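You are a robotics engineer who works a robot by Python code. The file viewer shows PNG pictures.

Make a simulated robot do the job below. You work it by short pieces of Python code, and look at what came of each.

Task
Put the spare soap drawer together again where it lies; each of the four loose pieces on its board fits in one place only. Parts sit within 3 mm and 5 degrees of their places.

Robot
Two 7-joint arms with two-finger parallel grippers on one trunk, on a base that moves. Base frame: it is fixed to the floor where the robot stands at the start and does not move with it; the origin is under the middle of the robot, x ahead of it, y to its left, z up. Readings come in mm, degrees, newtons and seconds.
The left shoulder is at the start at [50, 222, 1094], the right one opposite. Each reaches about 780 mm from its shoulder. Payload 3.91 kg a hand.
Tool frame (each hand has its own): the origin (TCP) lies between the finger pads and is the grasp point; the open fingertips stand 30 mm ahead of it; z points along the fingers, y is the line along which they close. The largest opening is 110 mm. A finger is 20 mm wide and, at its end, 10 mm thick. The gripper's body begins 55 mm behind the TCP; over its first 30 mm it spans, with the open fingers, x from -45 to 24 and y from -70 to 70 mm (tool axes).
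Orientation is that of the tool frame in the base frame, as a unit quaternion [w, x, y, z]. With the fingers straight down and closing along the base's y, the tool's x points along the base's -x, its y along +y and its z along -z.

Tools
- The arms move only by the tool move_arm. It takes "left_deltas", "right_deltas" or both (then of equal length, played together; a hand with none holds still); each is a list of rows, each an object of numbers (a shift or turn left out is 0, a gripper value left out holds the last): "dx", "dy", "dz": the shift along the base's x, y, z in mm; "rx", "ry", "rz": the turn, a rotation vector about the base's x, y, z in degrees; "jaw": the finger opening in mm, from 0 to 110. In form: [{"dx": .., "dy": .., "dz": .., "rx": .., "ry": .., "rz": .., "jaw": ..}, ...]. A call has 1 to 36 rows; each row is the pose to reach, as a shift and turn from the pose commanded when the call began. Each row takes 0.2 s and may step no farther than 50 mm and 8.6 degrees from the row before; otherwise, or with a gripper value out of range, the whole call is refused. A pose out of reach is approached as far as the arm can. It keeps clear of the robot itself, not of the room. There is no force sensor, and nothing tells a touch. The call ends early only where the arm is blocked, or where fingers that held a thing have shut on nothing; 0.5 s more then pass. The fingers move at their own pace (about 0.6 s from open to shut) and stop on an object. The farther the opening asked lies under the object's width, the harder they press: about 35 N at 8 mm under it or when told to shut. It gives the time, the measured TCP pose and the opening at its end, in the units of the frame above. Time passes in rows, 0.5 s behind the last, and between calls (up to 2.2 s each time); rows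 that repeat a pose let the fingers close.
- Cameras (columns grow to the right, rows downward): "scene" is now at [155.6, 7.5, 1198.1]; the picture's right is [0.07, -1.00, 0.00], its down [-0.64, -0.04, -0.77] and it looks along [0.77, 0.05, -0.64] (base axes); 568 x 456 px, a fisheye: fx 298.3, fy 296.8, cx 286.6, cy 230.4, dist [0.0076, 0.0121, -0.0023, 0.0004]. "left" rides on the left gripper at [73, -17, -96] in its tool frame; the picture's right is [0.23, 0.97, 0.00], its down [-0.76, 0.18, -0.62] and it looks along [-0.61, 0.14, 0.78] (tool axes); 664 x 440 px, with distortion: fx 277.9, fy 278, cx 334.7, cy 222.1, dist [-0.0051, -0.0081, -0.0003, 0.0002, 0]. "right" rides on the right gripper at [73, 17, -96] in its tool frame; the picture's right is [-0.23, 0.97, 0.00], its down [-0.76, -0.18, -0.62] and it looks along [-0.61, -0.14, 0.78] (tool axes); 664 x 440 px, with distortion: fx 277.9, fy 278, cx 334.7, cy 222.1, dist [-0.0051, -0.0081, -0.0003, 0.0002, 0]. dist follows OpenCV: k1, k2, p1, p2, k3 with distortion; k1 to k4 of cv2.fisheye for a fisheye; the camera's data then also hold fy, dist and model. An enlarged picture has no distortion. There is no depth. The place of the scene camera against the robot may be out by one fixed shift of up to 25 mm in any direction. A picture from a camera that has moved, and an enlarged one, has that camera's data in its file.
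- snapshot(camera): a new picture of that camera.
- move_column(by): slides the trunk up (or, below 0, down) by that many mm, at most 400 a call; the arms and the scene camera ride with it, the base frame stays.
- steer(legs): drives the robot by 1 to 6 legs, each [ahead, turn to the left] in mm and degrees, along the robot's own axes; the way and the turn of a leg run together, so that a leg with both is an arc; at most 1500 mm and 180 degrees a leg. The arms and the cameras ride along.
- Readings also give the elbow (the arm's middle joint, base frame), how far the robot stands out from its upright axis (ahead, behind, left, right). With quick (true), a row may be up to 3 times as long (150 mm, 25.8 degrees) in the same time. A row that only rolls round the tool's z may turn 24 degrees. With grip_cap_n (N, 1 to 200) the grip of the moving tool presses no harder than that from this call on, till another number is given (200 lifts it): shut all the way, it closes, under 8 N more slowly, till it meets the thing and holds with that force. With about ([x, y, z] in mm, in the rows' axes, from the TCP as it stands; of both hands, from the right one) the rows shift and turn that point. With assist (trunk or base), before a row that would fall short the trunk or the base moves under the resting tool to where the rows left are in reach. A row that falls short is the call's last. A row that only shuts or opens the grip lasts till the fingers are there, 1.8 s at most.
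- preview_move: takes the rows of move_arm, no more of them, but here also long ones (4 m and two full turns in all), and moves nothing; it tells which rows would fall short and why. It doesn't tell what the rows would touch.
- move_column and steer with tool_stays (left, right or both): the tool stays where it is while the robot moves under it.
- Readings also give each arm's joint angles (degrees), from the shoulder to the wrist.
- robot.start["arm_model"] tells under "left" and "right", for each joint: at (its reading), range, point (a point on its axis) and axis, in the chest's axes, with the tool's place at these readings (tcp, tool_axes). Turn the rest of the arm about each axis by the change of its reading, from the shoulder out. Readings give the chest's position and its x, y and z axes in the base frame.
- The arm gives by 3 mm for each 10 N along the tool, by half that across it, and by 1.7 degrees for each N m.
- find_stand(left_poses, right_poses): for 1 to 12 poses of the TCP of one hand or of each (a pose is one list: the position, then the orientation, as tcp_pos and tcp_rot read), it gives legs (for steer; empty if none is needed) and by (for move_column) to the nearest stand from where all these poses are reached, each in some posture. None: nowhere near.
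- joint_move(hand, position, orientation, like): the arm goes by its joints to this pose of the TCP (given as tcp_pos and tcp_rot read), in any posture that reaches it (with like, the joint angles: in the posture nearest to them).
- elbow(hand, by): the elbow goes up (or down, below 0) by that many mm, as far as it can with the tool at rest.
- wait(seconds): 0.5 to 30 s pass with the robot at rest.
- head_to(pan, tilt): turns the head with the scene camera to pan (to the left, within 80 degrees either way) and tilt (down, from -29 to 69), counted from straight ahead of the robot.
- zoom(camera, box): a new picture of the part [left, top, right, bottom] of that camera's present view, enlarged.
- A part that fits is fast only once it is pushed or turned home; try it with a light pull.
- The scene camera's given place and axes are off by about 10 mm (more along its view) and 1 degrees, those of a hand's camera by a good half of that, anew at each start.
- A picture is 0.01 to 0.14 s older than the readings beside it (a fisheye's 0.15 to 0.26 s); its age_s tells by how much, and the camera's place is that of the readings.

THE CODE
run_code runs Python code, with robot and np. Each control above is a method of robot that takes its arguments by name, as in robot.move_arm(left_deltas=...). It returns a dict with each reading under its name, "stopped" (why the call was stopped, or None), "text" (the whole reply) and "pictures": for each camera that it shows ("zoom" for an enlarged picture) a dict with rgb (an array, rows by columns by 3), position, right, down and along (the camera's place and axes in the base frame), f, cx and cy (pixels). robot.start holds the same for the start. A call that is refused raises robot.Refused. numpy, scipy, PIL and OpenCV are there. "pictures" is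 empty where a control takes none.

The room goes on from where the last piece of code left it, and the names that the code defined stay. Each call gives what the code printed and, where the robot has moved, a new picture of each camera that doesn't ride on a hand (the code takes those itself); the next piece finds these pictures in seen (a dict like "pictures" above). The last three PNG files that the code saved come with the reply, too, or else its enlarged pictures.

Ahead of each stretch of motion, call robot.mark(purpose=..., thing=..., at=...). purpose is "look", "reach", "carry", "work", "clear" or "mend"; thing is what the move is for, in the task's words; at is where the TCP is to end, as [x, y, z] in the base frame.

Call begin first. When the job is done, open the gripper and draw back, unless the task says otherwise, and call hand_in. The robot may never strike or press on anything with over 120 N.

Request:
begin()

```text
The code runs in /workdir/runs/start0.
t: 0.0
left_tcp_pos: [320.4, 246.0, 1148.9]
left_tcp_rot: [0.001, 0.0, 1.0, 0.0]
left_width: 110.0
left_joint angles: [-9.7, 132.9, 40.7, 111.0, -41.2, 94.6, -137.2]
left_elbow: [101.2, 431.4, 1298.9]
right_tcp_pos: [394.6, -83.9, 1111.0]
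right_tcp_rot: [0.0, 0.0, 1.0, 0.0]
right_width: 110.3
right_joint angles: [105.3, 24.9, -69.2, 94.9, -72.2, 115.2, -103.5]
right_elbow: [316.7, -331.0, 1173.2]
trunk travel left (down, up): [-336.0, 147.0]
robot x, y, heading: [-1.1, -0.6, 0.2]
stands out: [440.0, 293.0, 506.0, 398.0]
chest position: [-0.2, 0.0, 1094.0]
chest axes: [[1.0, 0.0, 0.0], [0.0, 1.0, 0.0], [0.0, 0.0, 1.0]]
head pan, tilt: [3.7, 39.9]
at 0 s; pictures: scene
```

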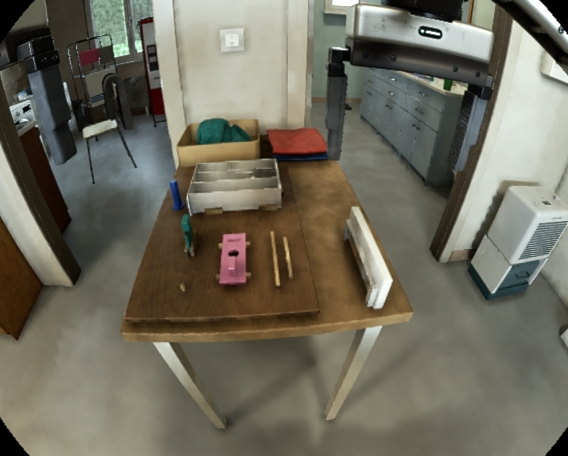

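```python
import cv2
from PIL import Image
print(robot.start.keys())
print(robot.start['arm_model'])
p=robot.start['pictures']['scene']
print({k:v for k,v in p.items() if k!='rgb'})
z1=robot.zoom(camera='scene',box=[120,120,420,350])
z2=robot.zoom(camera='scene',box=[160,140,300,230])
z3=robot.zoom(camera='scene',box=[160,205,310,310])
print(z1['text'])
print(z1['pictures']['zoom']['rgb'].shape)
```

```text
dict_keys(['stopped', 'text', 't', 'left_tcp_pos', 'left_tcp_rot', 'left_width', 'left_joint angles', 'left_elbow', 'right_tcp_pos', 'right_tcp_rot', 'right_width', 'right_joint angles', 'right_elbow', 'trunk travel left (down, up)', 'robot x, y, heading', 'stands out', 'chest position', 'chest axes', 'head pan, tilt', 'pictures', 'arm_model'])
{'left': {'at': [-9.69, 132.91, 40.72, 111.03, -41.23, 94.57, -137.19], 'range': [[-66.0, 170.0], [-23.0, 147.0], [-147.0, 147.0], [2.0, 144.0], [-164.0, 164.0], [-115.0, 115.0], [-172.0, 172.0]], 'point': [[50.0, 157.8, 0.0], [50.0, 222.2, 0.0], [60.2, 287.6, 59.9], [100.7, 431.3, 206.6], [176.1, 379.4, 228.9], [319.3, 246.7, 244.5], [319.3, 246.7, 189.5]], 'axis': [[0.0, -1.0, 0.0], [0.9857, 0.0, -0.1683], [-0.1146, -0.7324, -0.6712], [0.5496, 0.5161, -0.657], [-0.7312, 0.6775, -0.0796], [0.6796, 0.7336, 0.0], [0.0, -0.0001, 1.0]], 'slides': [False, False, False, False, False, False, False], 'tcp': [319.3, 246.7, 54.5], 'tool_axes': [[-1.0, 0.0, 0.0], [0.0, 1.0, 0.0001], [0.0, 0.0001, -1.0]]}, 'right': {'at': [105.33, 24.94, -69.17, 94.86, -72.19, 115.16, -103.46], 'range': [[-66.0, 170.0], [-23.0, 147.0], [-147.0, 147.0], [2.0, 144.0], [-164.0, 164.0], [-115.0, 115.0], [-172.0, 172.0]], 'point': [[50.0, -157.8, 0.0], [50.0, -222.2, 0.0], [128.1, -259.9, 21.4], [316.0, -330.8, 80.3], [353.3, -256.6, 125.0], [394.7, -84.3, 208.3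], [394.7, -84.3, 153.3]], 'axis': [[0.0, -1.0, 0.0], [0.2643, 0.0, -0.9644], [0.8745, -0.4217, 0.2397], [-0.3917, -0.3225, 0.8617], [0.2111, 0.8801, 0.4253], [-0.9724, 0.2331, 0.0001], [-0.0001, 0.0001, -1.0]], 'slides': [False, False, False, False, False, False, False], 'tcp': [394.6, -84.3, 18.3], 'tool_axes': [[-1.0, 0.0003, 0.0001], [0.0003, 1.0, 0.0001], [-0.0001, 0.0001, -1.0]]}}
{'position': array([ 155.6,    7.5, 1198.1]), 'right': array([ 0.0653, -0.9979,  0.    ]), 'down': array([-0.6404, -0.0419, -0.7669]), 'along': array([ 0.7653,  0.05  , -0.6417]), 'f': 298.3, 'cx': 286.6, 'cy': 230.4, 'fy': 296.8, 'dist': array([ 0.0076,  0.0121, -0.0023,  0.0004]), 'model': 'fisheye', 'age_s': 0.233}
1.63 times; it has an f, cx and cy of its own
(568, 568, 3)
at 0 s; pictures: 002_zoom.png, 003_zoom.png, 004_zoom.png
```

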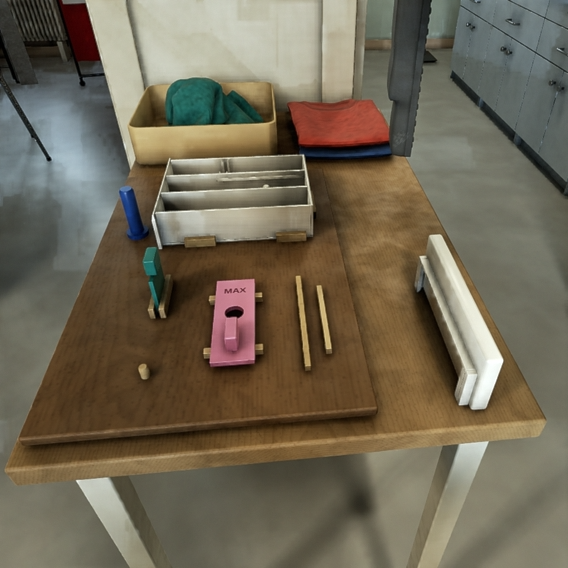

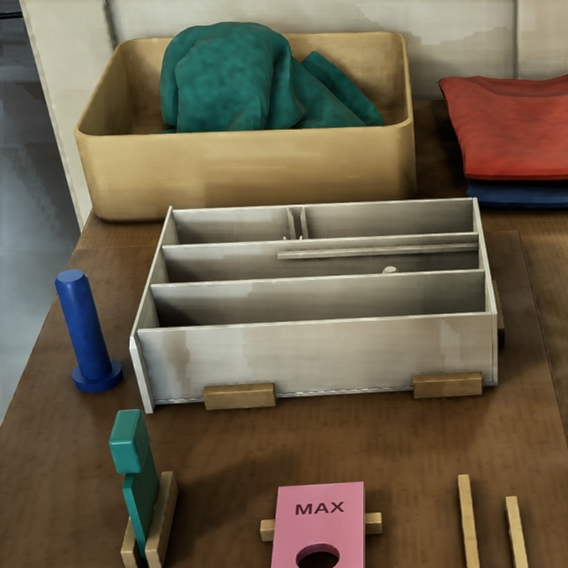

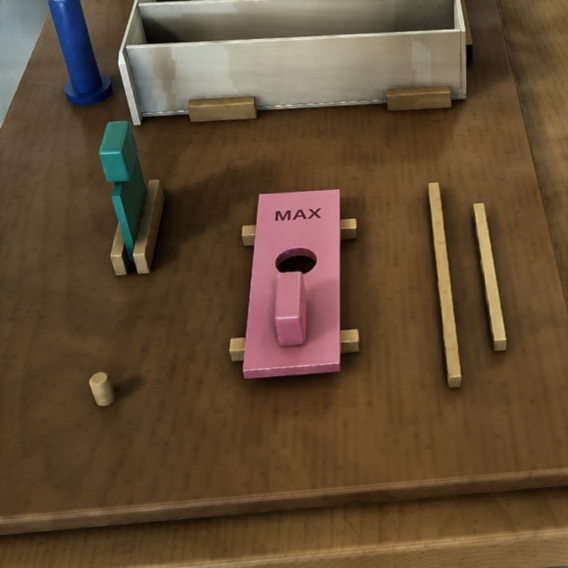

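```python
z4=robot.zoom(camera='scene',box=[180,150,240,215])
z5=robot.zoom(camera='scene',box=[230,150,290,215])
z6=robot.zoom(camera='scene',box=[315,200,425,315])
for z in (z4,z5,z6): print(z['text'])
```

```text
7.10 times; it has an f, cx and cy of its own
7.10 times; it has an f, cx and cy of its own
4.46 times; it has an f, cx and cy of its own
at 0 s; pictures: 005_zoom.png, 006_zoom.png, 007_zoom.png
```

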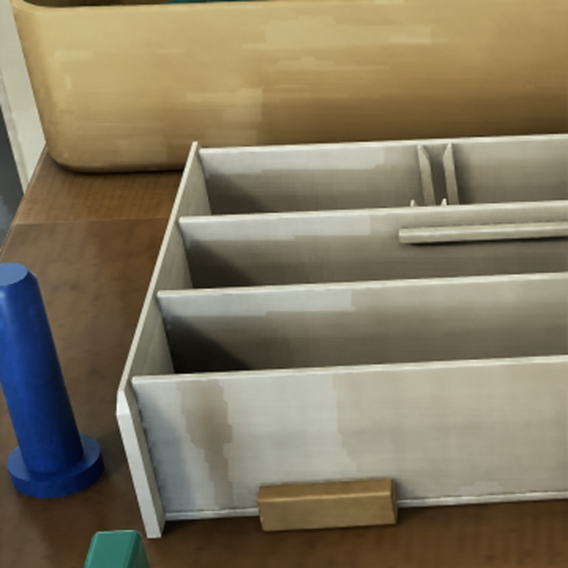

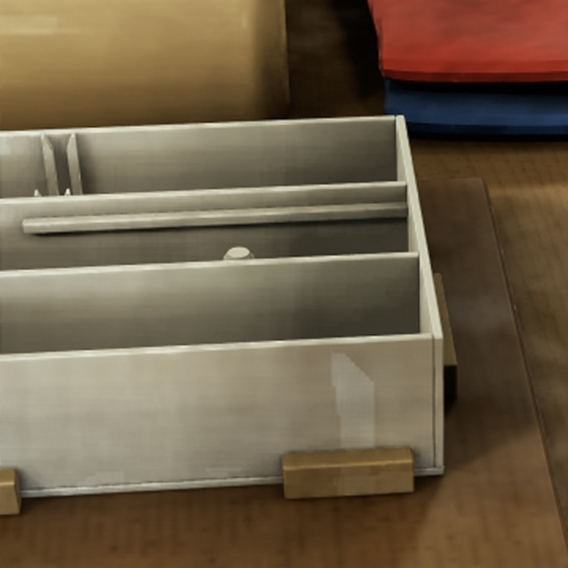

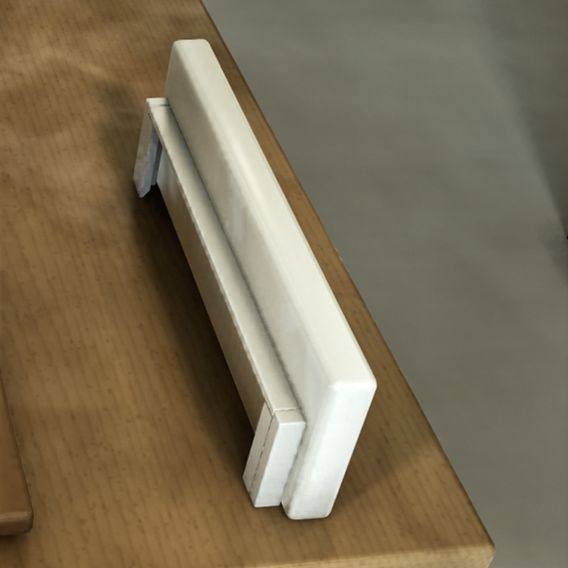

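```python
L0=robot.snapshot(camera='left')['pictures']['left']
R0=robot.snapshot(camera='right')['pictures']['right']
S0=robot.snapshot(camera='scene')['pictures']['scene']
def save(p,name,s=1):
    im=Image.fromarray(p['rgb'] if isinstance(p,dict) else p)
    if s!=1: im=im.resize((int(im.width*s),int(im.height*s)),Image.BICUBIC)
    im.save(name)
def info(p): print({k:(np.round(v,4).tolist() if isinstance(v,np.ndarray) else v) for k,v in p.items() if k!='rgb'})
save(L0,'L0.png',1.5);save(R0,'R0.png',1.5)
info(L0);info(R0);info(z6['pictures']['zoom'])
```

```text
{'position': [246.4, 229.5, 1245.3], 'right': [-0.2277, 0.9738, -0.0009], 'down': [0.7617, 0.1787, 0.6228], 'along': [0.6066, 0.141, -0.7824], 'f': 277.9, 'cx': 334.7, 'cy': 222.1, 'fy': 278.0, 'dist': [-0.0051, -0.0081, -0.0003, 0.0002, 0.0], 'model': 'radial', 'age_s': 0.039}
{'position': [322.7, -66.9, 1208.5], 'right': [0.2264, 0.9741, -0.0001], 'down': [0.762, -0.1771, 0.6228], 'along': [0.6067, -0.1411, -0.7824], 'f': 277.9, 'cx': 334.7, 'cy': 222.1, 'fy': 278.0, 'dist': [-0.0051, -0.0081, -0.0003, 0.0002, 0.0], 'model': 'radial', 'age_s': 0.035}
{'position': [155.6, 7.5, 1198.1], 'right': [0.0653, -0.9979, 0.0], 'down': [-0.6404, -0.0419, -0.7669], 'along': [0.7653, 0.05, -0.6417], 'f': 1331.2, 'cx': -121.9, 'cy': 147.3, 'age_s': 0.233}
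at 0 s; pictures: L0.png, R0.png
```

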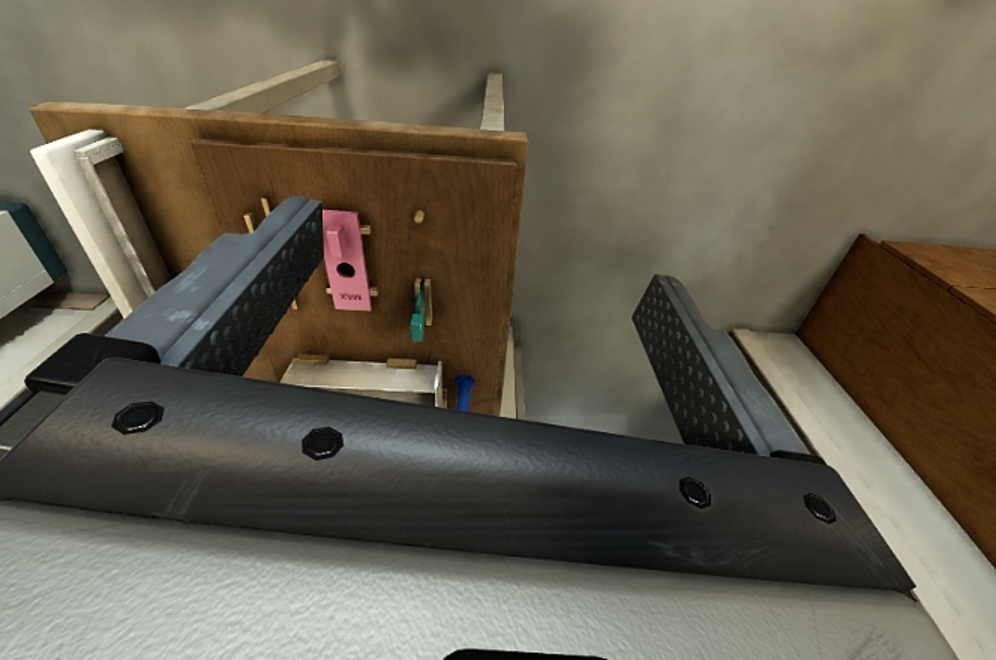

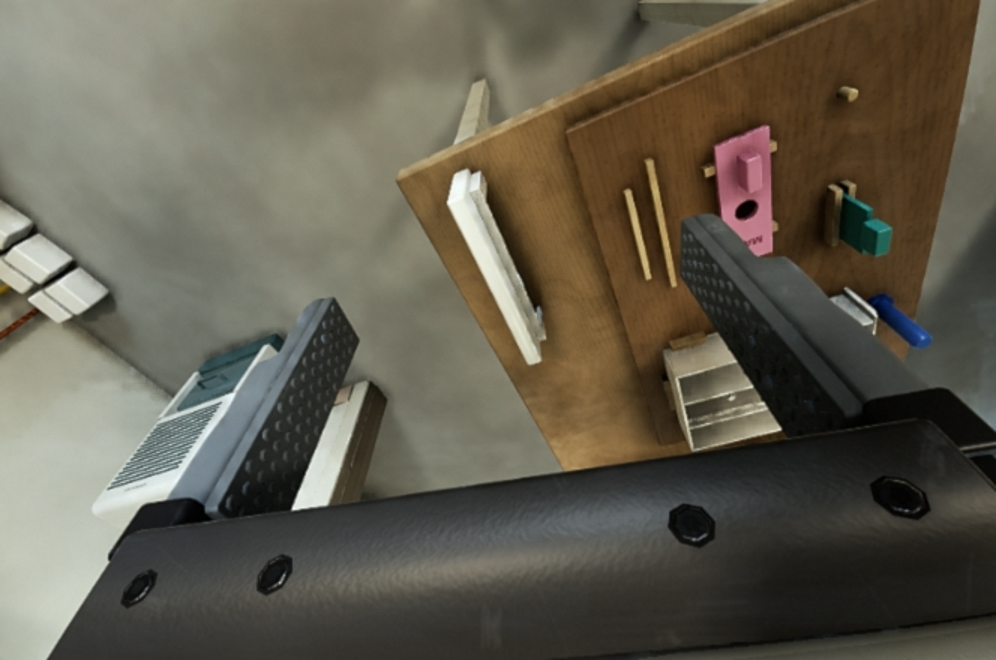

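```python
from scipy.spatial.transform import Rotation as Rot
from scipy.optimize import least_squares
def Rcam(p): return np.array([p['right'],p['down'],p['along']],float).T
def ray(p,uv):
    u,v=uv
    fy=p.get('fy',p['f'])
    K=np.array([[p['f'],0,p['cx']],[0,fy,p['cy']],[0,0,1.]])
    if 'dist' in p and p.get('model')=='fisheye':
        xy=cv2.fisheye.undistortPoints(np.array([[[u,v]]],float),K,np.array(p['dist'],float))[0,0]
    elif 'dist' in p:
        xy=cv2.undistortPoints(np.array([[[u,v]]],float),K,np.array(p['dist'],float))[0,0]
    else: xy=np.array([(u-p['cx'])/p['f'],(v-p['cy'])/fy])
    d=Rcam(p)@np.array([xy[0],xy[1],1.]); return np.array(p['position'],float),d/np.linalg.norm(d)
def proj(p,X):
    X=np.atleast_2d(np.array(X,float)); c=(X-np.array(p['position']))@Rcam(p)
    fy=p.get('fy',p['f'])
    K=np.array([[p['f'],0,p['cx']],[0,fy,p['cy']],[0,0,1.]])
    if 'dist' in p and p.get('model')=='fisheye':
        uv=cv2.fisheye.projectPoints(c[None],np.zeros(3),np.zeros(3),K,np.array(p['dist'],float))[0][0]
    elif 'dist' in p:
        uv=cv2.projectPoints(c,np.zeros(3),np.zeros(3),K,np.array(p['dist'],float))[0][:,0]
    else: uv=np.c_[c[:,0]/c[:,2]*p['f']+p['cx'],c[:,1]/c[:,2]*fy+p['cy']]
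    return uv
def onz(p,uv,z):
    o,d=ray(p,uv); return o+d*(z-o[2])/d[2]
def tri(obs):
    A=np.zeros((3,3));b=np.zeros(3);rs=[ray(p,uv) for p,uv in obs]
    for o,d in rs:
        M=np.eye(3)-np.outer(d,d);A+=M;b+=M@o
    X=np.linalg.solve(A,b)
    return X,[round(float(np.linalg.norm(np.cross(X-o,d))),1) for o,d in rs]
def zm(cam,box): return robot.zoom(camera=cam,box=box)['pictures']['zoom']
np.set_printoptions(precision=2,suppress=True,linewidth=150)
Z1,Z2,Z3,Z4,Z5,Z6=[z['pictures']['zoom'] for z in (z1,z2,z3,z4,z5,z6)]
LZ1=zm('left',[180,120,340,280])
RZ1=zm('right',[450,40,640,240])
RZ2=zm('right',[250,70,480,300])
```

```text
at 0 s; pictures: 011_zoom.png, 012_zoom.png, 013_zoom.png
```

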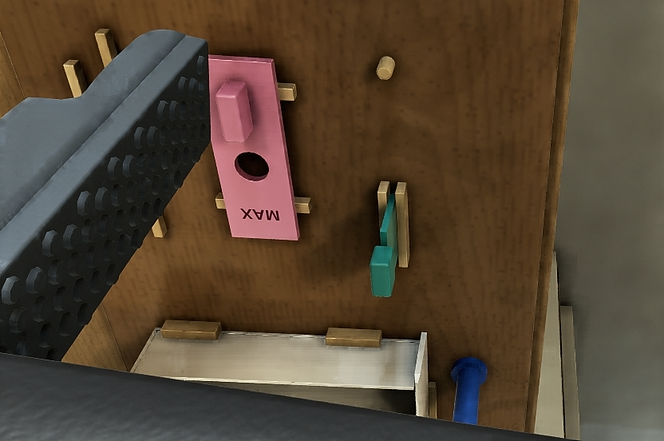

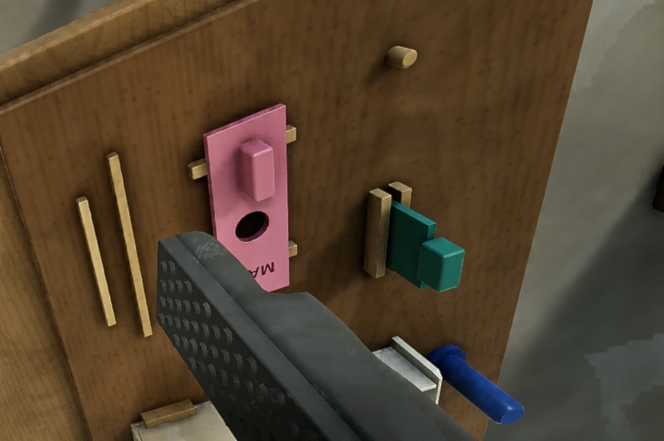

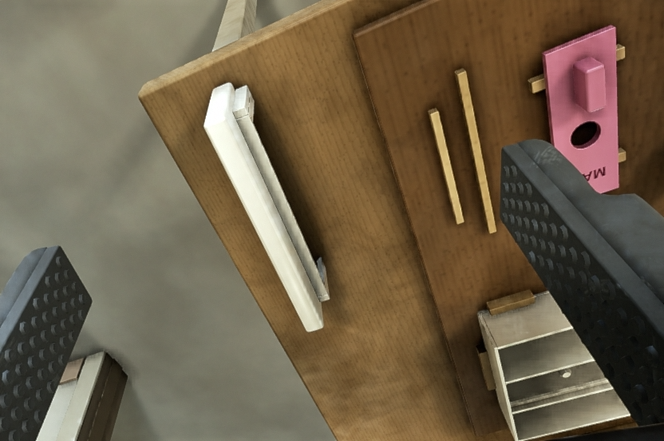

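```python
pts={'peg':[(Z3,(99,380)),(LZ1,(383,73)),(RZ1,(408,58))],
'hole':[(Z3,(296,260)),(LZ1,(252,166)),(RZ1,(252,226))],
'pinkNL':[(Z3,(243,371)),(LZ1,(274,59)),(RZ1,(286,104))],
'pinkFL':[(Z3,(259,194)),(LZ1,(298,240)),(RZ1,(289,286))],
'pinkFR':[(Z3,(340,190)),(LZ1,(232,237))],
'pinkNR':[(Z3,(340,365)),(RZ1,(205,135))],
'bluetop':[(Z2,(70,277)),(RZ1,(513,415))],
'rail1N':[(Z3,(454,377)),(LZ1,(101,31)),(RZ1,(112,155))],
'rail2N':[(Z3,(500,340)),(LZ1,(69,63)),(RZ1,(82,200))],
'rail1F':[(Z3,(434,183)),(LZ1,(159,237)),(RZ1,(148,336))],
'pipe':[(Z5,(238,251)),(RZ2,(567,374))],
'drNR':[(Z5,(441,337)),(RZ2,(495,345))],
'panelN':[(Z6,(352,383)),(RZ2,(214,122))],
'panelF':[(Z6,(190,41)),(RZ2,(314,330))],
'boardNR':[(Z1,(377,408)),(RZ2,(354,35))],
'tableNR':[(Z1,(546,420)),(RZ2,(139,96))],
}
for k,o in pts.items():
    print(k,*tri(o), tri(o[1:])[0] if len(o)>2 else '')
```

```text
peg [434.62 187.12 843.89] [4.2, 2.1, 3.0] [435.87 185.17 843.15]
hole [512.45 116.99 844.61] [4.8, 3.0, 4.2] [513.81 114.59 844.09]
pinkNL [443.26 127.39 842.5 ] [3.5, 3.2, 3.8] [444.27 125.64 840.78]
pinkFL [561.59 146.27 844.3 ] [5.4, 3.2, 4.8] [562.84 143.7  845.07]
pinkFR [557.58 106.23 852.41] [2.5, 2.5] 
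pinkNR [459.97  91.01 827.46] [2.1, 2.1] 
bluetop [683.19 292.85 884.11] [1.3, 1.3] 
rail1N [451.33  34.53 836.5 ] [5.4, 3.5, 4.7] [452.73  31.35 834.19]
rail2N [474.23  15.43 837.07] [5.5, 3.6, 4.9] [475.69  12.17 835.44]
rail1F [584.85  56.74 838.02] [6.4, 3.5, 5.5] [586.09  53.79 839.25]
pipe [775.59 129.67 842.75] [0.9, 0.9] 
drNR [705.68  55.09 854.63] [0.2, 0.2] 
panelN [ 441.9  -130.17  866.75] [4.6, 4.6] 
panelF [ 658.06 -103.99  846.23] [2.5, 2.5] 
boardNR [423.87 -30.04 811.55] [3.4, 3.4] 
tableNR [ 434.5  -194.77  792.78] [5.1, 5.1]
at 0 s; pictures: none, as the robot has not moved
```

```python
for k,uv in {'legL':(223,428),'legR':(329,420),'wallL':(80,282),'wallL2':(72,287),'cabL':(10,340),'cabL2':(45,278),'wallR':(431,251),'wallR2':(437,264),'dehum':(488,301),'dehum2':(468,277)}.items():
    print(k,onz(S0,uv,0))
print('L legs',onz(L0,(330/1.5,68/1.5),0),onz(L0,(496/1.5,75/1.5),0))
print('R legs',onz(R0,(480/1.5,83/1.5),0),onz(R0,(642/1.5,10/1.5),0))
for k,uv in {'tNL':(5,470),'tNR':(546,420),'tFL':(128,165),'tFR':(408,160),'bNL':(19,438),'bNR':(377,408)}.items():
    print(k,onz(Z1,uv,810))
def Q(R): 
    q=Rot.from_matrix(R).as_quat(); return [q[3],q[0],q[1],q[2]]
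def RQ(q): return Rot.from_quat([q[1],q[2],q[3],q[0]]).as_matrix()
Rdown=np.diag([-1.,1,-1])
def Rz(a): return Rot.from_euler('z',a,degrees=True).as_matrix()
def Ry(a): return Rot.from_euler('y',a,degrees=True).as_matrix()
def Rx(a): return Rot.from_euler('x',a,degrees=True).as_matrix()
r=robot.find_stand(left_poses=[[680,290,880]+Q(Rz(9)@Rdown),[820,190,900]+Q(Rz(9)@Rdown),[550,220,890]+Q(Rz(9)@Rdown)])
print(r)
r=robot.find_stand(left_poses=[[680,290,880]+Q(Rz(9)@Rdown),[820,190,900]+Q(Rz(9)@Rdown),[550,220,890]+Q(Rz(9)@Rdown)],right_poses=[[550,-120,860]+Q(Rz(9)@Rdown),[750,270,870]+Q(Rz(189)@Rdown)])
print(r)
a=zm('scene',[0,0,568,456]); 
b=zm('scene',[120,280,440,456])
```

```text
legL [386.02 266.57   0.  ]
legR [ 452.04 -137.1     0.  ]
wallL [1017.71 1310.37    0.  ]
wallL2 [ 970.72 1348.86    0.  ]
cabL [ 515.31 1596.14    0.  ]
cabL2 [1000.13 1631.74    0.  ]
wallR [1442.63 -810.04    0.  ]
wallR2 [1329.44 -816.22    0.  ]
dehum [ 1039.04 -1067.55     0.  ]
dehum2 [1223.66 -998.29    0.  ]
L legs [ 472.5  -168.83    0.  ] [392.51 246.37   0.  ]
R legs [ 465.25 -157.09    0.  ] [407.06 244.09   0.  ]
tNL [344.94 285.94 810.  ]
tNR [ 423.73 -181.27  810.  ]
tFL [884.62 384.28 810.  ]
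tFR [934.22 -92.02 810.  ]
bNL [374.54 290.35 810.  ]
bNR [426.55 -27.15 810.  ]
{'stopped': None, 'text': 'legs: [[150.0, 0.0], [0.0, -60.0]]\nby: 0.0', 'legs': [[150.0, 0.0], [0.0, -60.0]], 'by': 0.0, 'pictures': {}}
{'stopped': None, 'text': 'legs: None\nby: None', 'legs': None, 'by': None, 'pictures': {}}
at 0 s; pictures: scene, 016_zoom.png, 017_zoom.png
```

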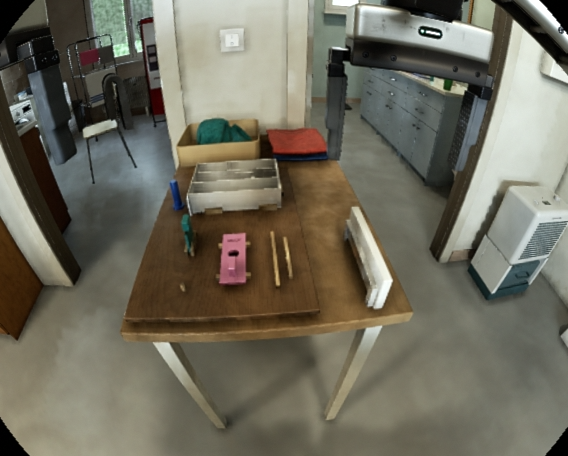

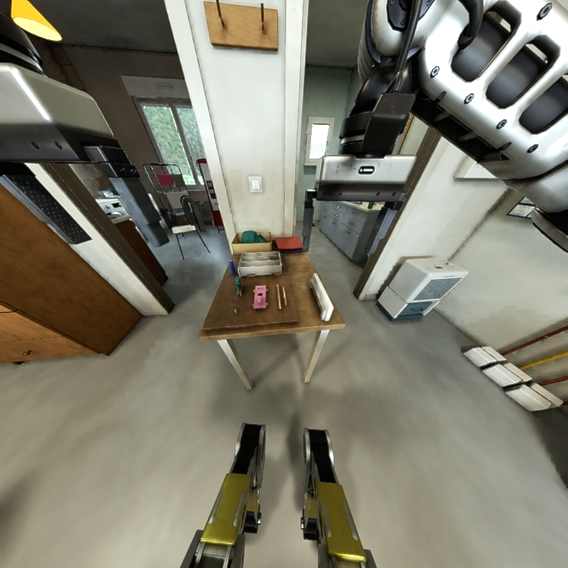

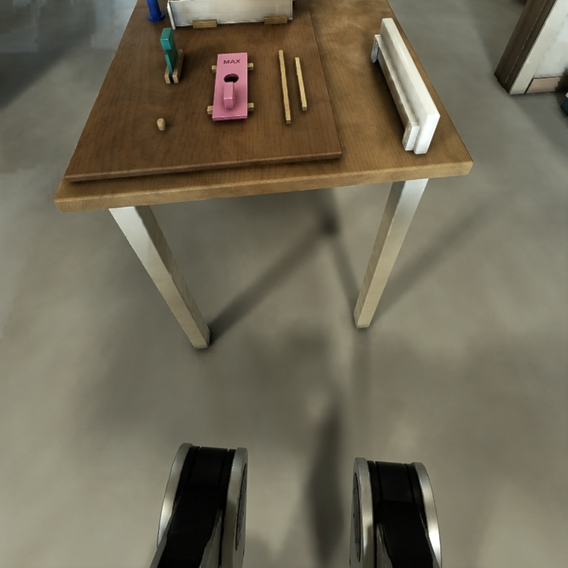

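```python
for z in (0,150,400,600):
    print(z,onz(b,(185,445),z),onz(b,(245,450),z),onz(b,(357,458),z),onz(b,(424,465),z), onz(a,(185,565),z),onz(a,(375,565),z))
AM=robot.start['arm_model']
def fk(hand,q,full=False):
    m=AM[hand]; R=np.eye(3); t=np.zeros(3); P=[]
    for i in range(7):
        ax=np.array(m['axis'][i]);ax=ax/np.linalg.norm(ax);p=np.array(m['point'][i])
        P.append(R@p+t)
        Ri=Rot.from_rotvec(ax*np.radians(q[i]-m['at'][i])).as_matrix()
        t=R@(p-Ri@p)+t; R=R@Ri
    T=R@np.array(m['tcp'])+t; Rt=R@np.array(m['tool_axes']).T
    return (T,Rt,P) if full else (T,Rt)
P=np.array(AM['left']['point'])
print(np.linalg.norm(P[3]-P[1]),np.linalg.norm(P[5]-P[3]))
T,Rt,PP=fk('left',[0,0,0,2,0,0,0],True);print(T,Rt,np.array(PP))
for poses in ([[820,190,900]],[[820,190,900],[550,-120,860]],[[700,190,900]],[[900,190,900]],[[950,190,900]]):
    print(poses,robot.find_stand(left_poses=[p+Q(Rz(9)@Rdown) for p in poses])['text'])
for x in (650,700,750,800,850):
    print(x,robot.find_stand(left_poses=[[x,222,900]+Q(Rdown)],right_poses=[[x,-222,900]+Q(Rdown)])['text'])
```

```text
0 [214.75 261.44   0.  ] [215.9 128.7   0. ] [ 219.95 -114.3     0.  ] [ 219.11 -256.51    0.  ] [-183.99  379.87    0.  ] [-134.54 -375.79    0.  ]
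150 [207.34 229.64 150.  ] [208.35 113.52 150.  ] [211.9  -99.05 150.  ] [ 211.16 -223.46  150.  ] [-141.48  333.25  150.  ] [ -98.22 -327.8   150.  ]
400 [195.   176.66 400.  ] [195.77  88.23 400.  ] [198.47 -73.64 400.  ] [ 197.9  -168.37  400.  ] [-70.61 255.55 400.  ] [ -37.68 -247.82  400.  ]
600 [185.13 134.27 600.  ] [185.7  68.  600. ] [187.73 -53.3  600.  ] [ 187.3 -124.3  600. ] [-13.93 193.39 600.  ] [  10.76 -183.84  600.  ]
298.2898925542064 288.61657956534657
[  66.8   222.18 -775.95] [[-1.    0.    0.04]
 [ 0.    1.   -0.  ]
 [-0.04 -0.   -1.  ]] [[  50.    157.8     0.  ]
 [  50.    222.2     0.  ]
 [  49.97  222.18  -89.27]
 [  70.04  222.15 -297.62]
 [  53.3   222.15 -390.33]
 [  60.15  222.19 -586.06]
 [  62.07  222.19 -641.03]]
[[820, 190, 900]] legs: [[150.0, 0.0], [0.0, -60.0]]
by: 0.0
[[820, 190, 900], [550, -120, 860]] legs: [[150.0, 0.0], [0.0, -60.0]]
by: 0.0
[[700, 190, 900]] legs: [[150.0, 0.0], [0.0, -15.0]]
by: 0.0
[[900, 190, 900]] legs: [[0.0, -33.7], [811.2, 0.0], [0.0, 33.7]]
by: 0.0
[[950, 190, 900]] legs: [[0.0, -33.7], [811.2, 0.0], [0.0, 33.7]]
by: 0.0
650 legs: [[150.0, 0.0]]
by: 0.0
700 legs: [[150.0, 0.0]]
by: 0.0
750 legs: [[0.0, -33.7], [811.2, 0.0], [0.0, 63.7]]
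by: 0.0
800 legs: [[0.0, -33.7], [811.2, 0.0], [0.0, 63.7]]
by: 0.0
850 legs: [[0.0, -33.7], [811.2, 0.0], [0.0, 48.7]]
by: 0.0
at 0 s; pictures: scene
```

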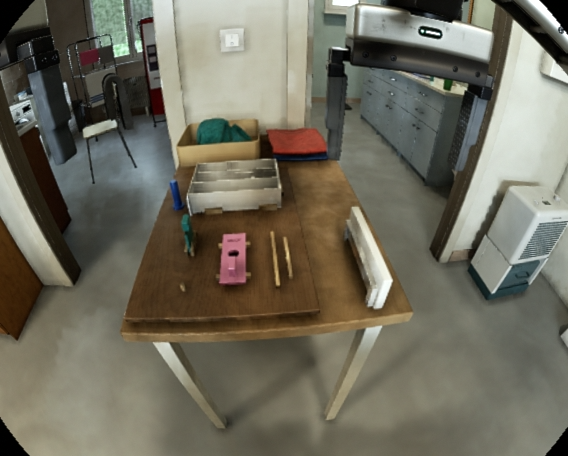

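```python
def corr(p,e):
    # e: 3 shift (camera axes, mm), 3 rot (camera axes, deg)
    q=dict(p); R=Rcam(p); q['position']=np.array(p['position'])+R@e[:3]
    R2=R@Rot.from_rotvec(np.radians(e[3:6])).as_matrix()
    q['right'],q['down'],q['along']=R2.T; return q
for z in (Z1,Z2,Z3,Z4,Z5,Z6,S0): z['cam']=0
for z in (LZ1,L0): z['cam']=1
for z in (RZ1,RZ2,R0): z['cam']=2
pts['legL']=[(S0,(223,428)),(L0,(496/1.5,74/1.5))]
pts['legR']=[(S0,(329,420)),(L0,(333/1.5,66/1.5)),(R0,(480/1.5,81/1.5))]
pts['tNL']=[(Z1,(5,470)),(L0,(527/1.5,141/1.5))]
pts['tableNR'].append((L0,(31/1.5,109/1.5)))
pts['boardNR'].append((L0,(191/1.5,142/1.5)))
pts['panelN'].append((L0,(40/1.5,152/1.5)))
pts['wingtop']=[(Z4,(123,388)),(LZ1,(421,388)),(RZ1,(439,383))]
pts['wingbot']=[(Z4,(153,537)),(LZ1,(424,333)),(RZ1,(394,337))]
keys=list(pts)
def res(x):
    E=x[:18].reshape(3,6);X=x[18:].reshape(-1,3);r=[]
    for k,Xi in zip(keys,X):
        for p,uv in pts[k]:
            w=298/p['f']/0.4 if p['f']>600 else 1/1.0
            if k.startswith('leg'): w*=0.4
            r+=list((proj(corr(p,E[p['cam']]),Xi)[0]-uv)*w)
    sg=np.array([[7,7,10,.7,.7,.7],[3.5,3.5,5,.4,.4,.4],[3.5,3.5,5,.4,.4,.4]])
    return np.r_[r,(E/sg).ravel()]
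x0=np.r_[np.zeros(18),np.array([tri(pts[k])[0] for k in keys]).ravel()]
s=least_squares(res,x0,loss='soft_l1')
E0=s.x[:18].reshape(3,6);print(E0,s.cost)
for k,Xi in zip(keys,s.x[18:].reshape(-1,3)): print(k,Xi,[np.round(proj(corr(p,E0[p['cam']]),Xi)[0]-uv,1).tolist() for p,uv in pts[k]])
```

```text
[[ 3.41  2.45 -6.35  0.72  0.52 -0.28]
 [-0.49  3.12 -0.63  0.08  0.24 -0.46]
 [ 0.72 -2.21  1.36  0.08 -0.12  0.28]] 10.999195437657594
peg [437.11 185.79 842.49] [[0.6, -0.9], [0.5, -1.3], [0.2, 0.3]]
hole [515.65 115.27 843.61] [[-0.3, 0.8], [-0.3, 0.3], [0.1, 0.1]]
pinkNL [445.87 125.69 841.72] [[-2.1, 1.2], [-0.8, 2.2], [-0.4, -0.3]]
pinkFL [565.51 144.96 842.99] [[0.1, -0.3], [0.1, 0.6], [-0.2, -0.8]]
pinkFR [573.2  103.04 842.12] [[0.3, -0.6], [0.2, -0.3]]
pinkNR [452.52  82.75 842.21] [[0.1, 0.1], [0.1, 0.0]]
bluetop [666.52 275.58 898.76] [[-0.1, -0.2], [-0.1, -0.1]]
rail1N [453.61  32.04 836.29] [[0.4, 1.1], [-0.2, 0.4], [0.5, 0.1]]
rail2N [476.69  12.89 836.93] [[-0.1, 0.6], [-0.2, 0.2], [0.1, 0.1]]
rail1F [589.08  54.62 836.96] [[-0.2, -0.8], [0.1, -0.0], [-0.4, -0.4]]
pipe [737.13 112.91 872.03] [[0.2, 0.2], [0.1, 0.1]]
drNR [670.59  43.72 884.01] [[0.5, 0.4], [0.2, 0.1]]
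panelN [ 432.2  -129.56  883.76] [[0.6, -0.2], [0.3, -0.0], [0.2, -0.2]]
panelF [ 620.59 -102.21  881.19] [[-0.1, -0.1], [-0.1, -0.0]]
boardNR [416.61 -33.91 828.69] [[-0.2, -0.4], [-0.2, 0.0], [0.3, -0.5]]
tableNR [ 424.84 -191.27  813.72] [[-0.1, -0.3], [-0.3, -0.0], [0.3, -0.4]]
legL [387.42 243.9   41.74] [[-0.2, 0.3], [-0.2, 0.2]]
legR [ 457.85 -150.23   33.09] [[0.3, -0.9], [0.5, -2.2], [0.5, 1.0]]
tNL [344.88 277.59 812.83] [[0.2, -0.3], [0.5, -0.6]]
wingtop [649.95 241.34 873.95] [[-2.6, -0.3], [-0.2, -0.3], [-0.3, 0.3]]
wingbot [638.97 236.79 829.4 ] [[2.0, 0.5], [0.2, -0.3], [0.4, 0.3]]
at 0 s; pictures: none, as the robot has not moved
```

```python
c=lambda p:corr(p,E0[p['cam']])
for k,(p,uv,z) in {'wNL':(Z2,(138,329),883),'w2L':(Z2,(150,285),883),'w3L':(Z2,(163,246),883),'wFL':(Z2,(173,209),883),'wNR':(Z2,(496,313),883),'w2R':(Z2,(484,270),883),'w3R':(Z2,(479,233),883),'wFR':(Z2,(476,198),883),
 'ribF1':(Z2,(288,207),883),'ribF2':(Z2,(303,206),883),'ribN1':(Z2,(285,236),883),'ribN2':(Z2,(301,235),883),'ledge':(Z2,(278,254),873),
 'bluebase':(Z2,(97,376),832),'tealtopNL':(Z3,(100,152),905),'tealtopNR':(Z3,(124,151),905),'tealtopFL':(Z3,(107,123),905),'tealtopFR':(Z3,(130,122),905)}.items():
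    print(k,onz(c(p),uv,z))
print('teal top',tri([(c(Z3),(115,137)),(c(LZ1),(381,281)),(c(RZ1),(452,271))]))
print('pink handle top',tri([(c(Z3),(289,294)),(c(LZ1),(230,116)),(c(RZ1),(263,175))]))
def ik_all(hand,Tc,Rc,n=36):
    # returns postures over the swivel, chest frame
    lo,hi=np.array(AM[hand]['range']).T; out=[]
    rng=np.random.default_rng(0)
    for i in range(n):
        q0=rng.uniform(lo,hi)
        def f(q):
            T,R=fk(hand,q); return np.r_[(T-Tc),Rot.from_matrix(R@Rc.T).as_rotvec()*300]
        s=least_squares(f,q0,bounds=(lo,hi),max_nfev=40)
        if s.cost<0.5: out.append(s.x)
    return out
import time
t=time.time();o=ik_all('left',np.array([450,100,-200.]),Rdown,12);print(np.array(o),time.time()-t)
```

```text
wNL [641.94 233.13 883.  ]
w2L [688.11 241.5  883.  ]
w3L [734.13 248.42 883.  ]
wFL [782.81 257.23 883.  ]
wNR [672.98  43.99 883.  ]
w2R [720.16  54.56 883.  ]
w3R [765.87  61.49 883.  ]
wFR [814.11  67.67 883.  ]
ribF1 [791.47 185.63 883.  ]
ribF2 [793.64 176.45 883.  ]
ribN1 [752.52 178.78 883.  ]
ribN2 [754.58 169.39 883.  ]
ledge [748.05 183.34 873.  ]
bluebase [669.04 277.08 832.  ]
tealtopNL [517.37 199.67 905.  ]
tealtopNR [518.91 189.01 905.  ]
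tealtopFL [539.6 204.1 905. ]
tealtopFR [541.19 193.52 905.  ]
teal top (array([543.59, 204.53, 893.9 ]), [0.5, 0.2, 0.4])
pink handle top (array([474.89, 108.24, 861.95]), [0.4, 0.9, 0.6])
[[  85.06   30.37  -85.43   96.91  -93.98   92.56 -113.73]
 [  63.16   23.48  -56.14   96.91   66.29 -113.27   61.08]
 [  63.97   24.01  -57.32   96.95   67.25 -112.36   61.48]] 0.8940427303314209
at 0 s; pictures: none, as the robot has not moved
```

```python
for q4 in (20,40,60,120,130,140,144):
    T,Rt,PP=fk('left',[0,0,0,q4,0,0,0],True);print(q4,np.linalg.norm(PP[5]-PP[1]))
poses={'bluepick':([667,276,905],9.5),'blueplace':([737,113,910],9.5),'tealpick':([544,204,905],9.5),'tealplace':([773,177,910],9.5),'tealhi':([773,177,985],9.5),
'pinkpick':([475,108,876],189.5),'pinkhi':([480,108,930],189.5),'pinkplace':([730,153,910],99.5),'panelpick':([526,-116,890],8),'panelplace':([710,260,905],189.5)}
for d,h in ((150,-10),(150,-15),(150,-20)):
  for dz in (0,70,120):
    th=np.radians(h);B=np.array([d*np.sin(th)/th,d*(1-np.cos(th))/th,1094+dz]);S=B+Rz(h)@np.array([50,222,0])
    print(d,h,dz,{k:int(np.linalg.norm(np.array(p)+[0,0,190]-S)) for k,(p,y) in poses.items()})
print(robot.find_stand(left_poses=[p+Q(Rz(y)@Rdown) for p,y in poses.values()])['text'])
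```

```text
20 583.5943509101803
40 563.9175890057774
60 527.1119944383559
120 327.5099422349143
130 283.83874040655644
140 238.0183787223308
144 219.16763307094297
150 -10 0 {'bluepick': 437, 'blueplace': 506, 'tealpick': 307, 'tealplace': 536, 'tealhi': 542, 'pinkpick': 255, 'pinkhi': 260, 'pinkplace': 494, 'panelpick': 426, 'panelplace': 477}
150 -10 70 {'bluepick': 442, 'blueplace': 510, 'tealpick': 314, 'tealplace': 540, 'tealhi': 536, 'pinkpick': 272, 'pinkhi': 262, 'pinkplace': 499, 'panelpick': 434, 'panelplace': 482}
150 -10 120 {'bluepick': 453, 'blueplace': 519, 'tealpick': 329, 'tealplace': 548, 'tealhi': 537, 'pinkpick': 293, 'pinkhi': 275, 'pinkplace': 507, 'panelpick': 446, 'panelplace': 491}
150 -15 0 {'bluepick': 423, 'blueplace': 487, 'tealpick': 290, 'tealplace': 519, 'tealhi': 525, 'pinkpick': 234, 'pinkhi': 239, 'pinkplace': 476, 'panelpick': 403, 'panelplace': 462}
150 -15 70 {'bluepick': 429, 'blueplace': 492, 'tealpick': 298, 'tealplace': 522, 'tealhi': 519, 'pinkpick': 252, 'pinkhi': 241, 'pinkplace': 481, 'panelpick': 412, 'panelplace': 467}
150 -15 120 {'bluepick': 439, 'blueplace': 500, 'tealpick': 314, 'tealplace': 531, 'tealhi': 520, 'pinkpick': 276, 'pinkhi': 255, 'pinkplace': 490, 'panelpick': 425, 'panelplace': 477}
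150 -20 0 {'bluepick': 412, 'blueplace': 470, 'tealpick': 276, 'tealplace': 503, 'tealhi': 509, 'pinkpick': 214, 'pinkhi': 219, 'pinkplace': 460, 'panelpick': 380, 'panelplace': 450}
150 -20 70 {'bluepick': 417, 'blueplace': 474, 'tealpick': 285, 'tealplace': 507, 'tealhi': 503, 'pinkpick': 234, 'pinkhi': 222, 'pinkplace': 464, 'panelpick': 389, 'panelplace': 455}
150 -20 120 {'bluepick': 429, 'blueplace': 483, 'tealpick': 301, 'tealplace': 515, 'tealhi': 504, 'pinkpick': 259, 'pinkhi': 237, 'pinkplace': 474, 'panelpick': 403, 'panelplace': 465}
legs: [[0.0, -26.6], [167.7, 0.0], [0.0, 11.6]]
by: 0.0
at 0 s; pictures: scene
```

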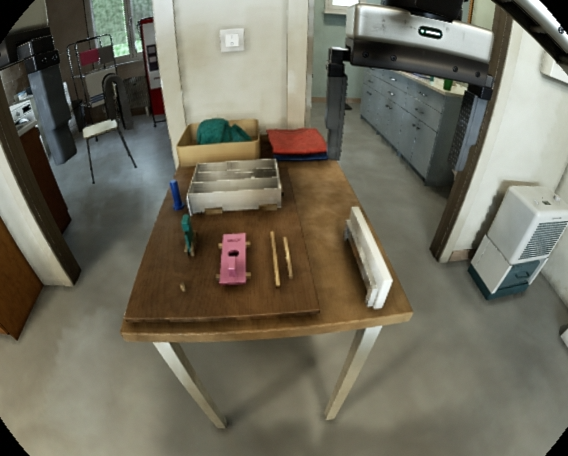

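```python
Z7=zm('scene',[165,210,215,260]);Z8=zm('scene',[155,170,200,215]);RZ3=zm('right',[540,110,610,180])
```

```text
at 0 s; pictures: 032_zoom.png, 033_zoom.png, 034_zoom.png
```

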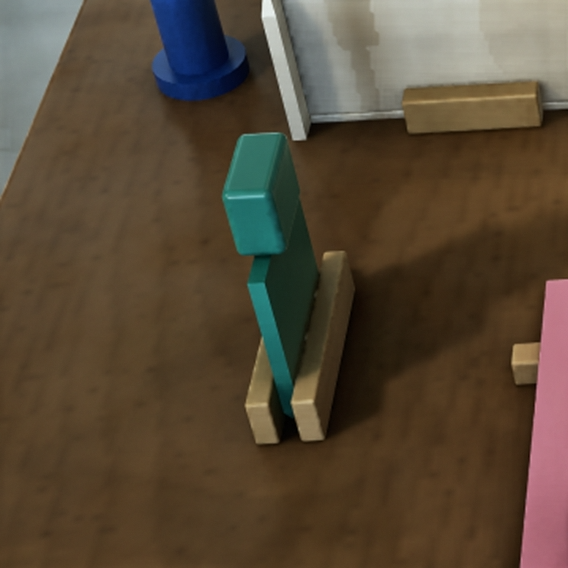

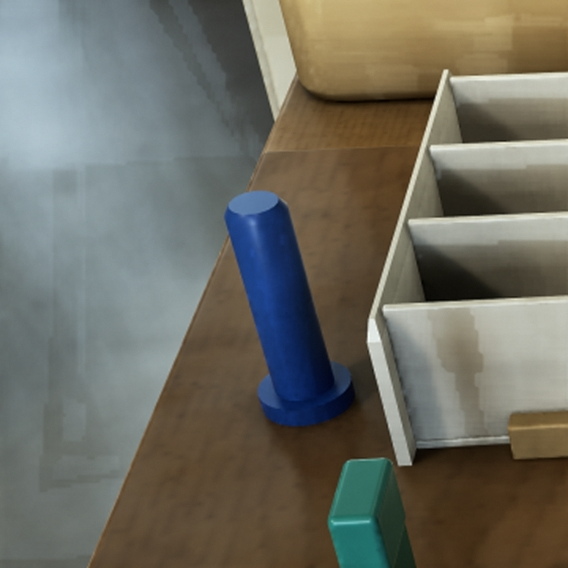

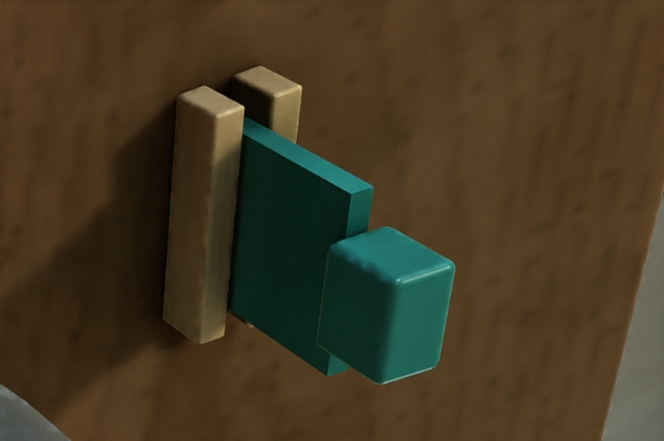

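```python
robot.mark(purpose='reach',thing='soap drawer',at=[520,150,1229])
r=robot.steer(legs=[[152,-13]]);print(r['text'])
if not r['stopped']:
    r=robot.move_column(by=80);print(r['text'])
    r=robot.head_to(pan=28,tilt=50);print(r['text'])
    ST1=r
    L1=robot.snapshot(camera='left')['pictures']['left']
    R1=robot.snapshot(camera='right')['pictures']['right']
    S1=robot.snapshot(camera='scene')['pictures']['scene']
    save(L1,'L1.png',1.5);save(R1,'R1.png',1.5);info(S1);info(L1);info(R1)
```

```text
t: 1.8
left_tcp_pos: [514.6, 153.4, 1147.7]
left_tcp_rot: [0.0, 0.111, 0.994, 0.0]
left_width: 110.0
left_joint angles: [-9.7, 132.9, 40.7, 111.1, -41.2, 94.6, -137.2]
left_elbow: [341.2, 379.3, 1299.4]
right_tcp_pos: [515.6, -185.9, 1112.4]
right_tcp_rot: [0.0, 0.11, 0.994, 0.0]
right_width: 110.3
right_joint angles: [105.3, 25.0, -69.2, 94.9, -72.2, 115.2, -103.5]
right_elbow: [385.5, -410.5, 1174.8]
trunk travel left (down, up): [-336.0, 147.0]
robot x, y, heading: [150.1, -14.3, -12.7]
stands out: [440.0, 293.0, 506.0, 399.0]
chest position: [149.2, -17.9, 1093.6]
chest axes: [[0.9757, -0.2193, 0.0002], [0.2193, 0.9757, 0.0], [-0.0002, 0.0, 1.0]]
head pan, tilt: [3.7, 39.9]
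t: 3.3
left_tcp_pos: [515.0, 152.8, 1227.8]
left_tcp_rot: [-0.001, 0.111, 0.994, 0.0]
left_width: 110.0
left_joint angles: [-9.8, 132.9, 40.8, 111.1, -41.3, 94.5, -137.1]
left_elbow: [345.9, 382.3, 1377.9]
right_tcp_pos: [516.0, -185.4, 1190.5]
right_tcp_rot: [0.0, 0.11, 0.994, 0.0]
right_width: 110.3
right_joint angles: [105.2, 25.0, -69.2, 94.9, -72.3, 115.1, -103.5]
right_elbow: [383.2, -410.8, 1252.9]
trunk travel left (down, up): [-416.0, 67.0]
robot x, y, heading: [150.5, -14.4, -12.7]
stands out: [440.0, 293.0, 506.0, 399.0]
chest position: [149.9, -17.8, 1174.0]
chest axes: [[0.9756, -0.2195, -0.0002], [0.2195, 0.9756, 0.0], [0.0002, 0.0, 1.0]]
head pan, tilt: [3.7, 39.9]
t: 4.6
left_tcp_pos: [514.9, 153.6, 1227.7]
left_tcp_rot: [0.0, 0.111, 0.994, 0.0]
left_width: 110.0
left_joint angles: [-9.8, 132.9, 40.8, 111.0, -41.2, 94.6, -137.1]
left_elbow: [343.1, 380.0, 1379.2]
right_tcp_pos: [516.1, -185.9, 1190.0]
right_tcp_rot: [0.0, 0.11, 0.994, 0.0]
right_width: 110.3
right_joint angles: [105.2, 24.9, -69.1, 94.9, -72.3, 115.2, -103.5]
right_elbow: [383.4, -411.1, 1253.4]
trunk travel left (down, up): [-416.0, 67.0]
robot x, y, heading: [150.5, -14.4, -12.7]
stands out: [440.0, 293.0, 506.0, 398.0]
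chest position: [149.7, -17.8, 1174.0]
chest axes: [[0.9756, -0.2195, 0.0], [0.2195, 0.9756, 0.0], [0.0, 0.0, 1.0]]
head pan, tilt: [27.9, 50.1]
{'position': [287.6, 1.0, 1258.6], 'right': [0.2629, -0.9648, 0.0], 'down': [-0.7401, -0.2017, -0.6415], 'along': [0.6189, 0.1686, -0.7671], 'f': 298.3, 'cx': 286.6, 'cy': 230.4, 'fy': 296.8, 'dist': [0.0076, 0.0121, -0.0023, 0.0004], 'model': 'fisheye', 'age_s': 0.249}
{'position': [441.2, 153.2, 1323.4], 'right': [-0.0083, 1.0, -0.0009], 'down': [0.7826, 0.0071, 0.6225], 'along': [0.6225, 0.0045, -0.7826], 'f': 277.9, 'cx': 334.7, 'cy': 222.1, 'fy': 278.0, 'dist': [-0.0051, -0.0081, -0.0003, 0.0002, 0.0], 'model': 'radial', 'age_s': 0.022}
{'position': [449.5, -152.7, 1287.5], 'right': [0.4348, 0.9005, -0.0019], 'down': [0.7054, -0.3393, 0.6222], 'along': [0.5597, -0.2718, -0.7828], 'f': 277.9, 'cx': 334.7, 'cy': 222.1, 'fy': 278.0, 'dist': [-0.0051, -0.0081, -0.0003, 0.0002, 0.0], 'model': 'radial', 'age_s': 0.051}
at 5 s; pictures: scene, L1.png, R1.png
```

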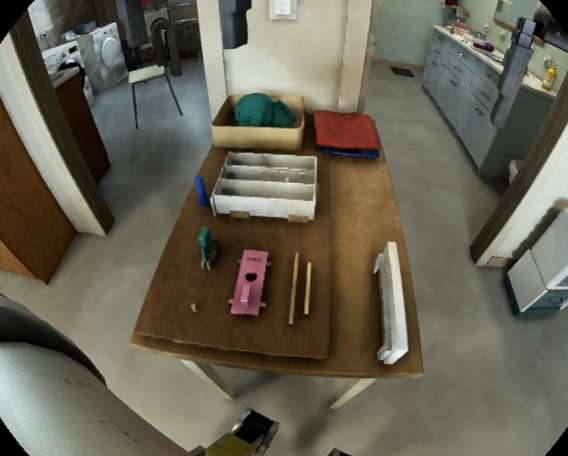

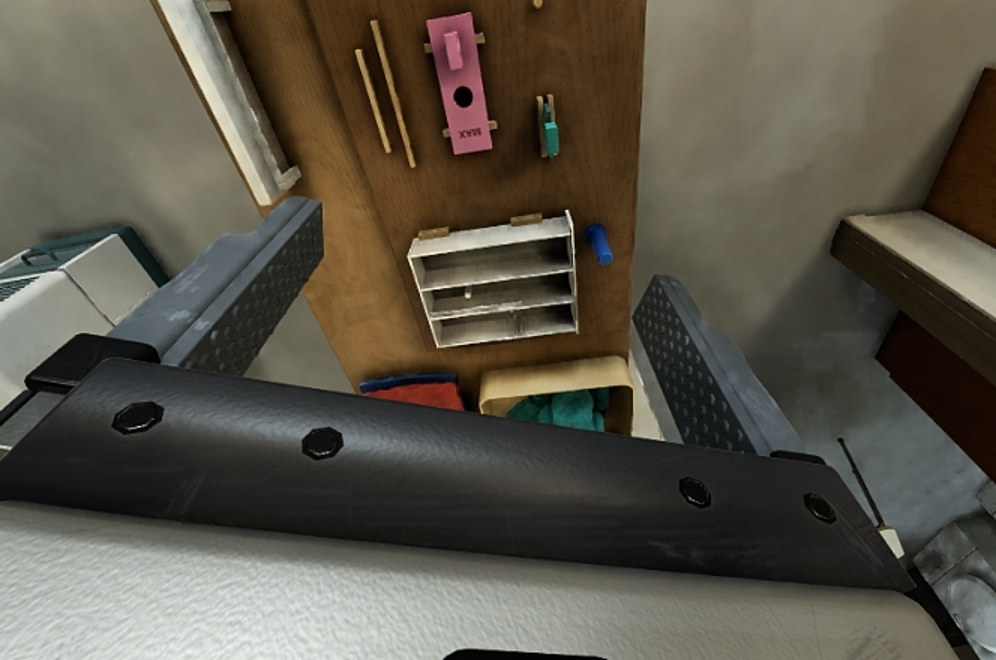

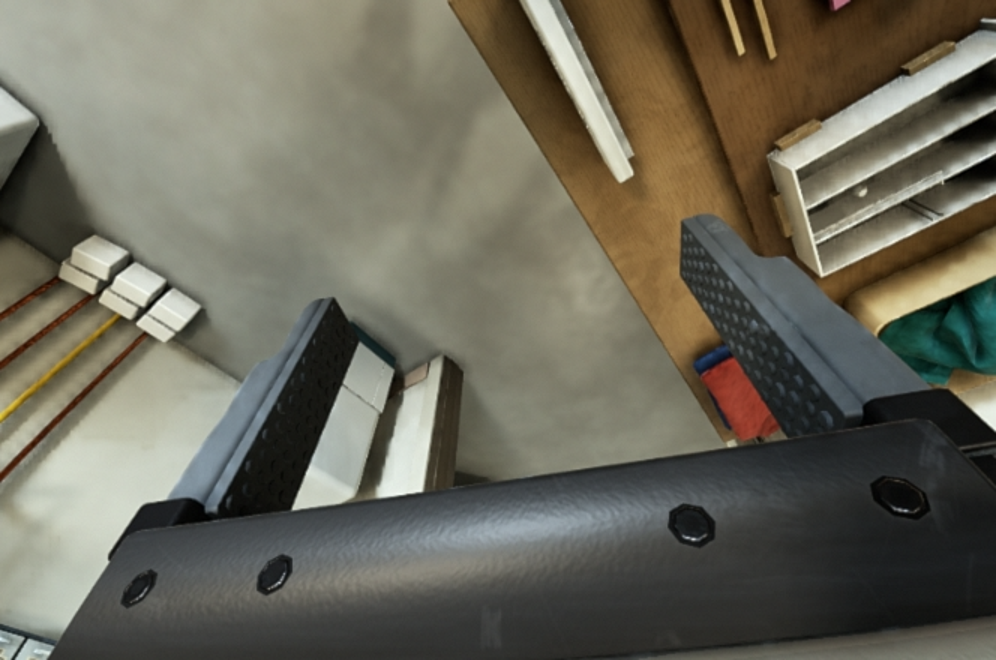

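```python
S1a=zm('scene',[190,120,325,250]);L1a=zm('left',[262,125,420,240]);R1a=zm('right',[500,10,664,195])
save(S1a,'S1a.png',2);save(L1a,'L1a.png',2);save(R1a,'R1a.png',2)
```

```text
at 5 s; pictures: S1a.png, L1a.png, R1a.png
```

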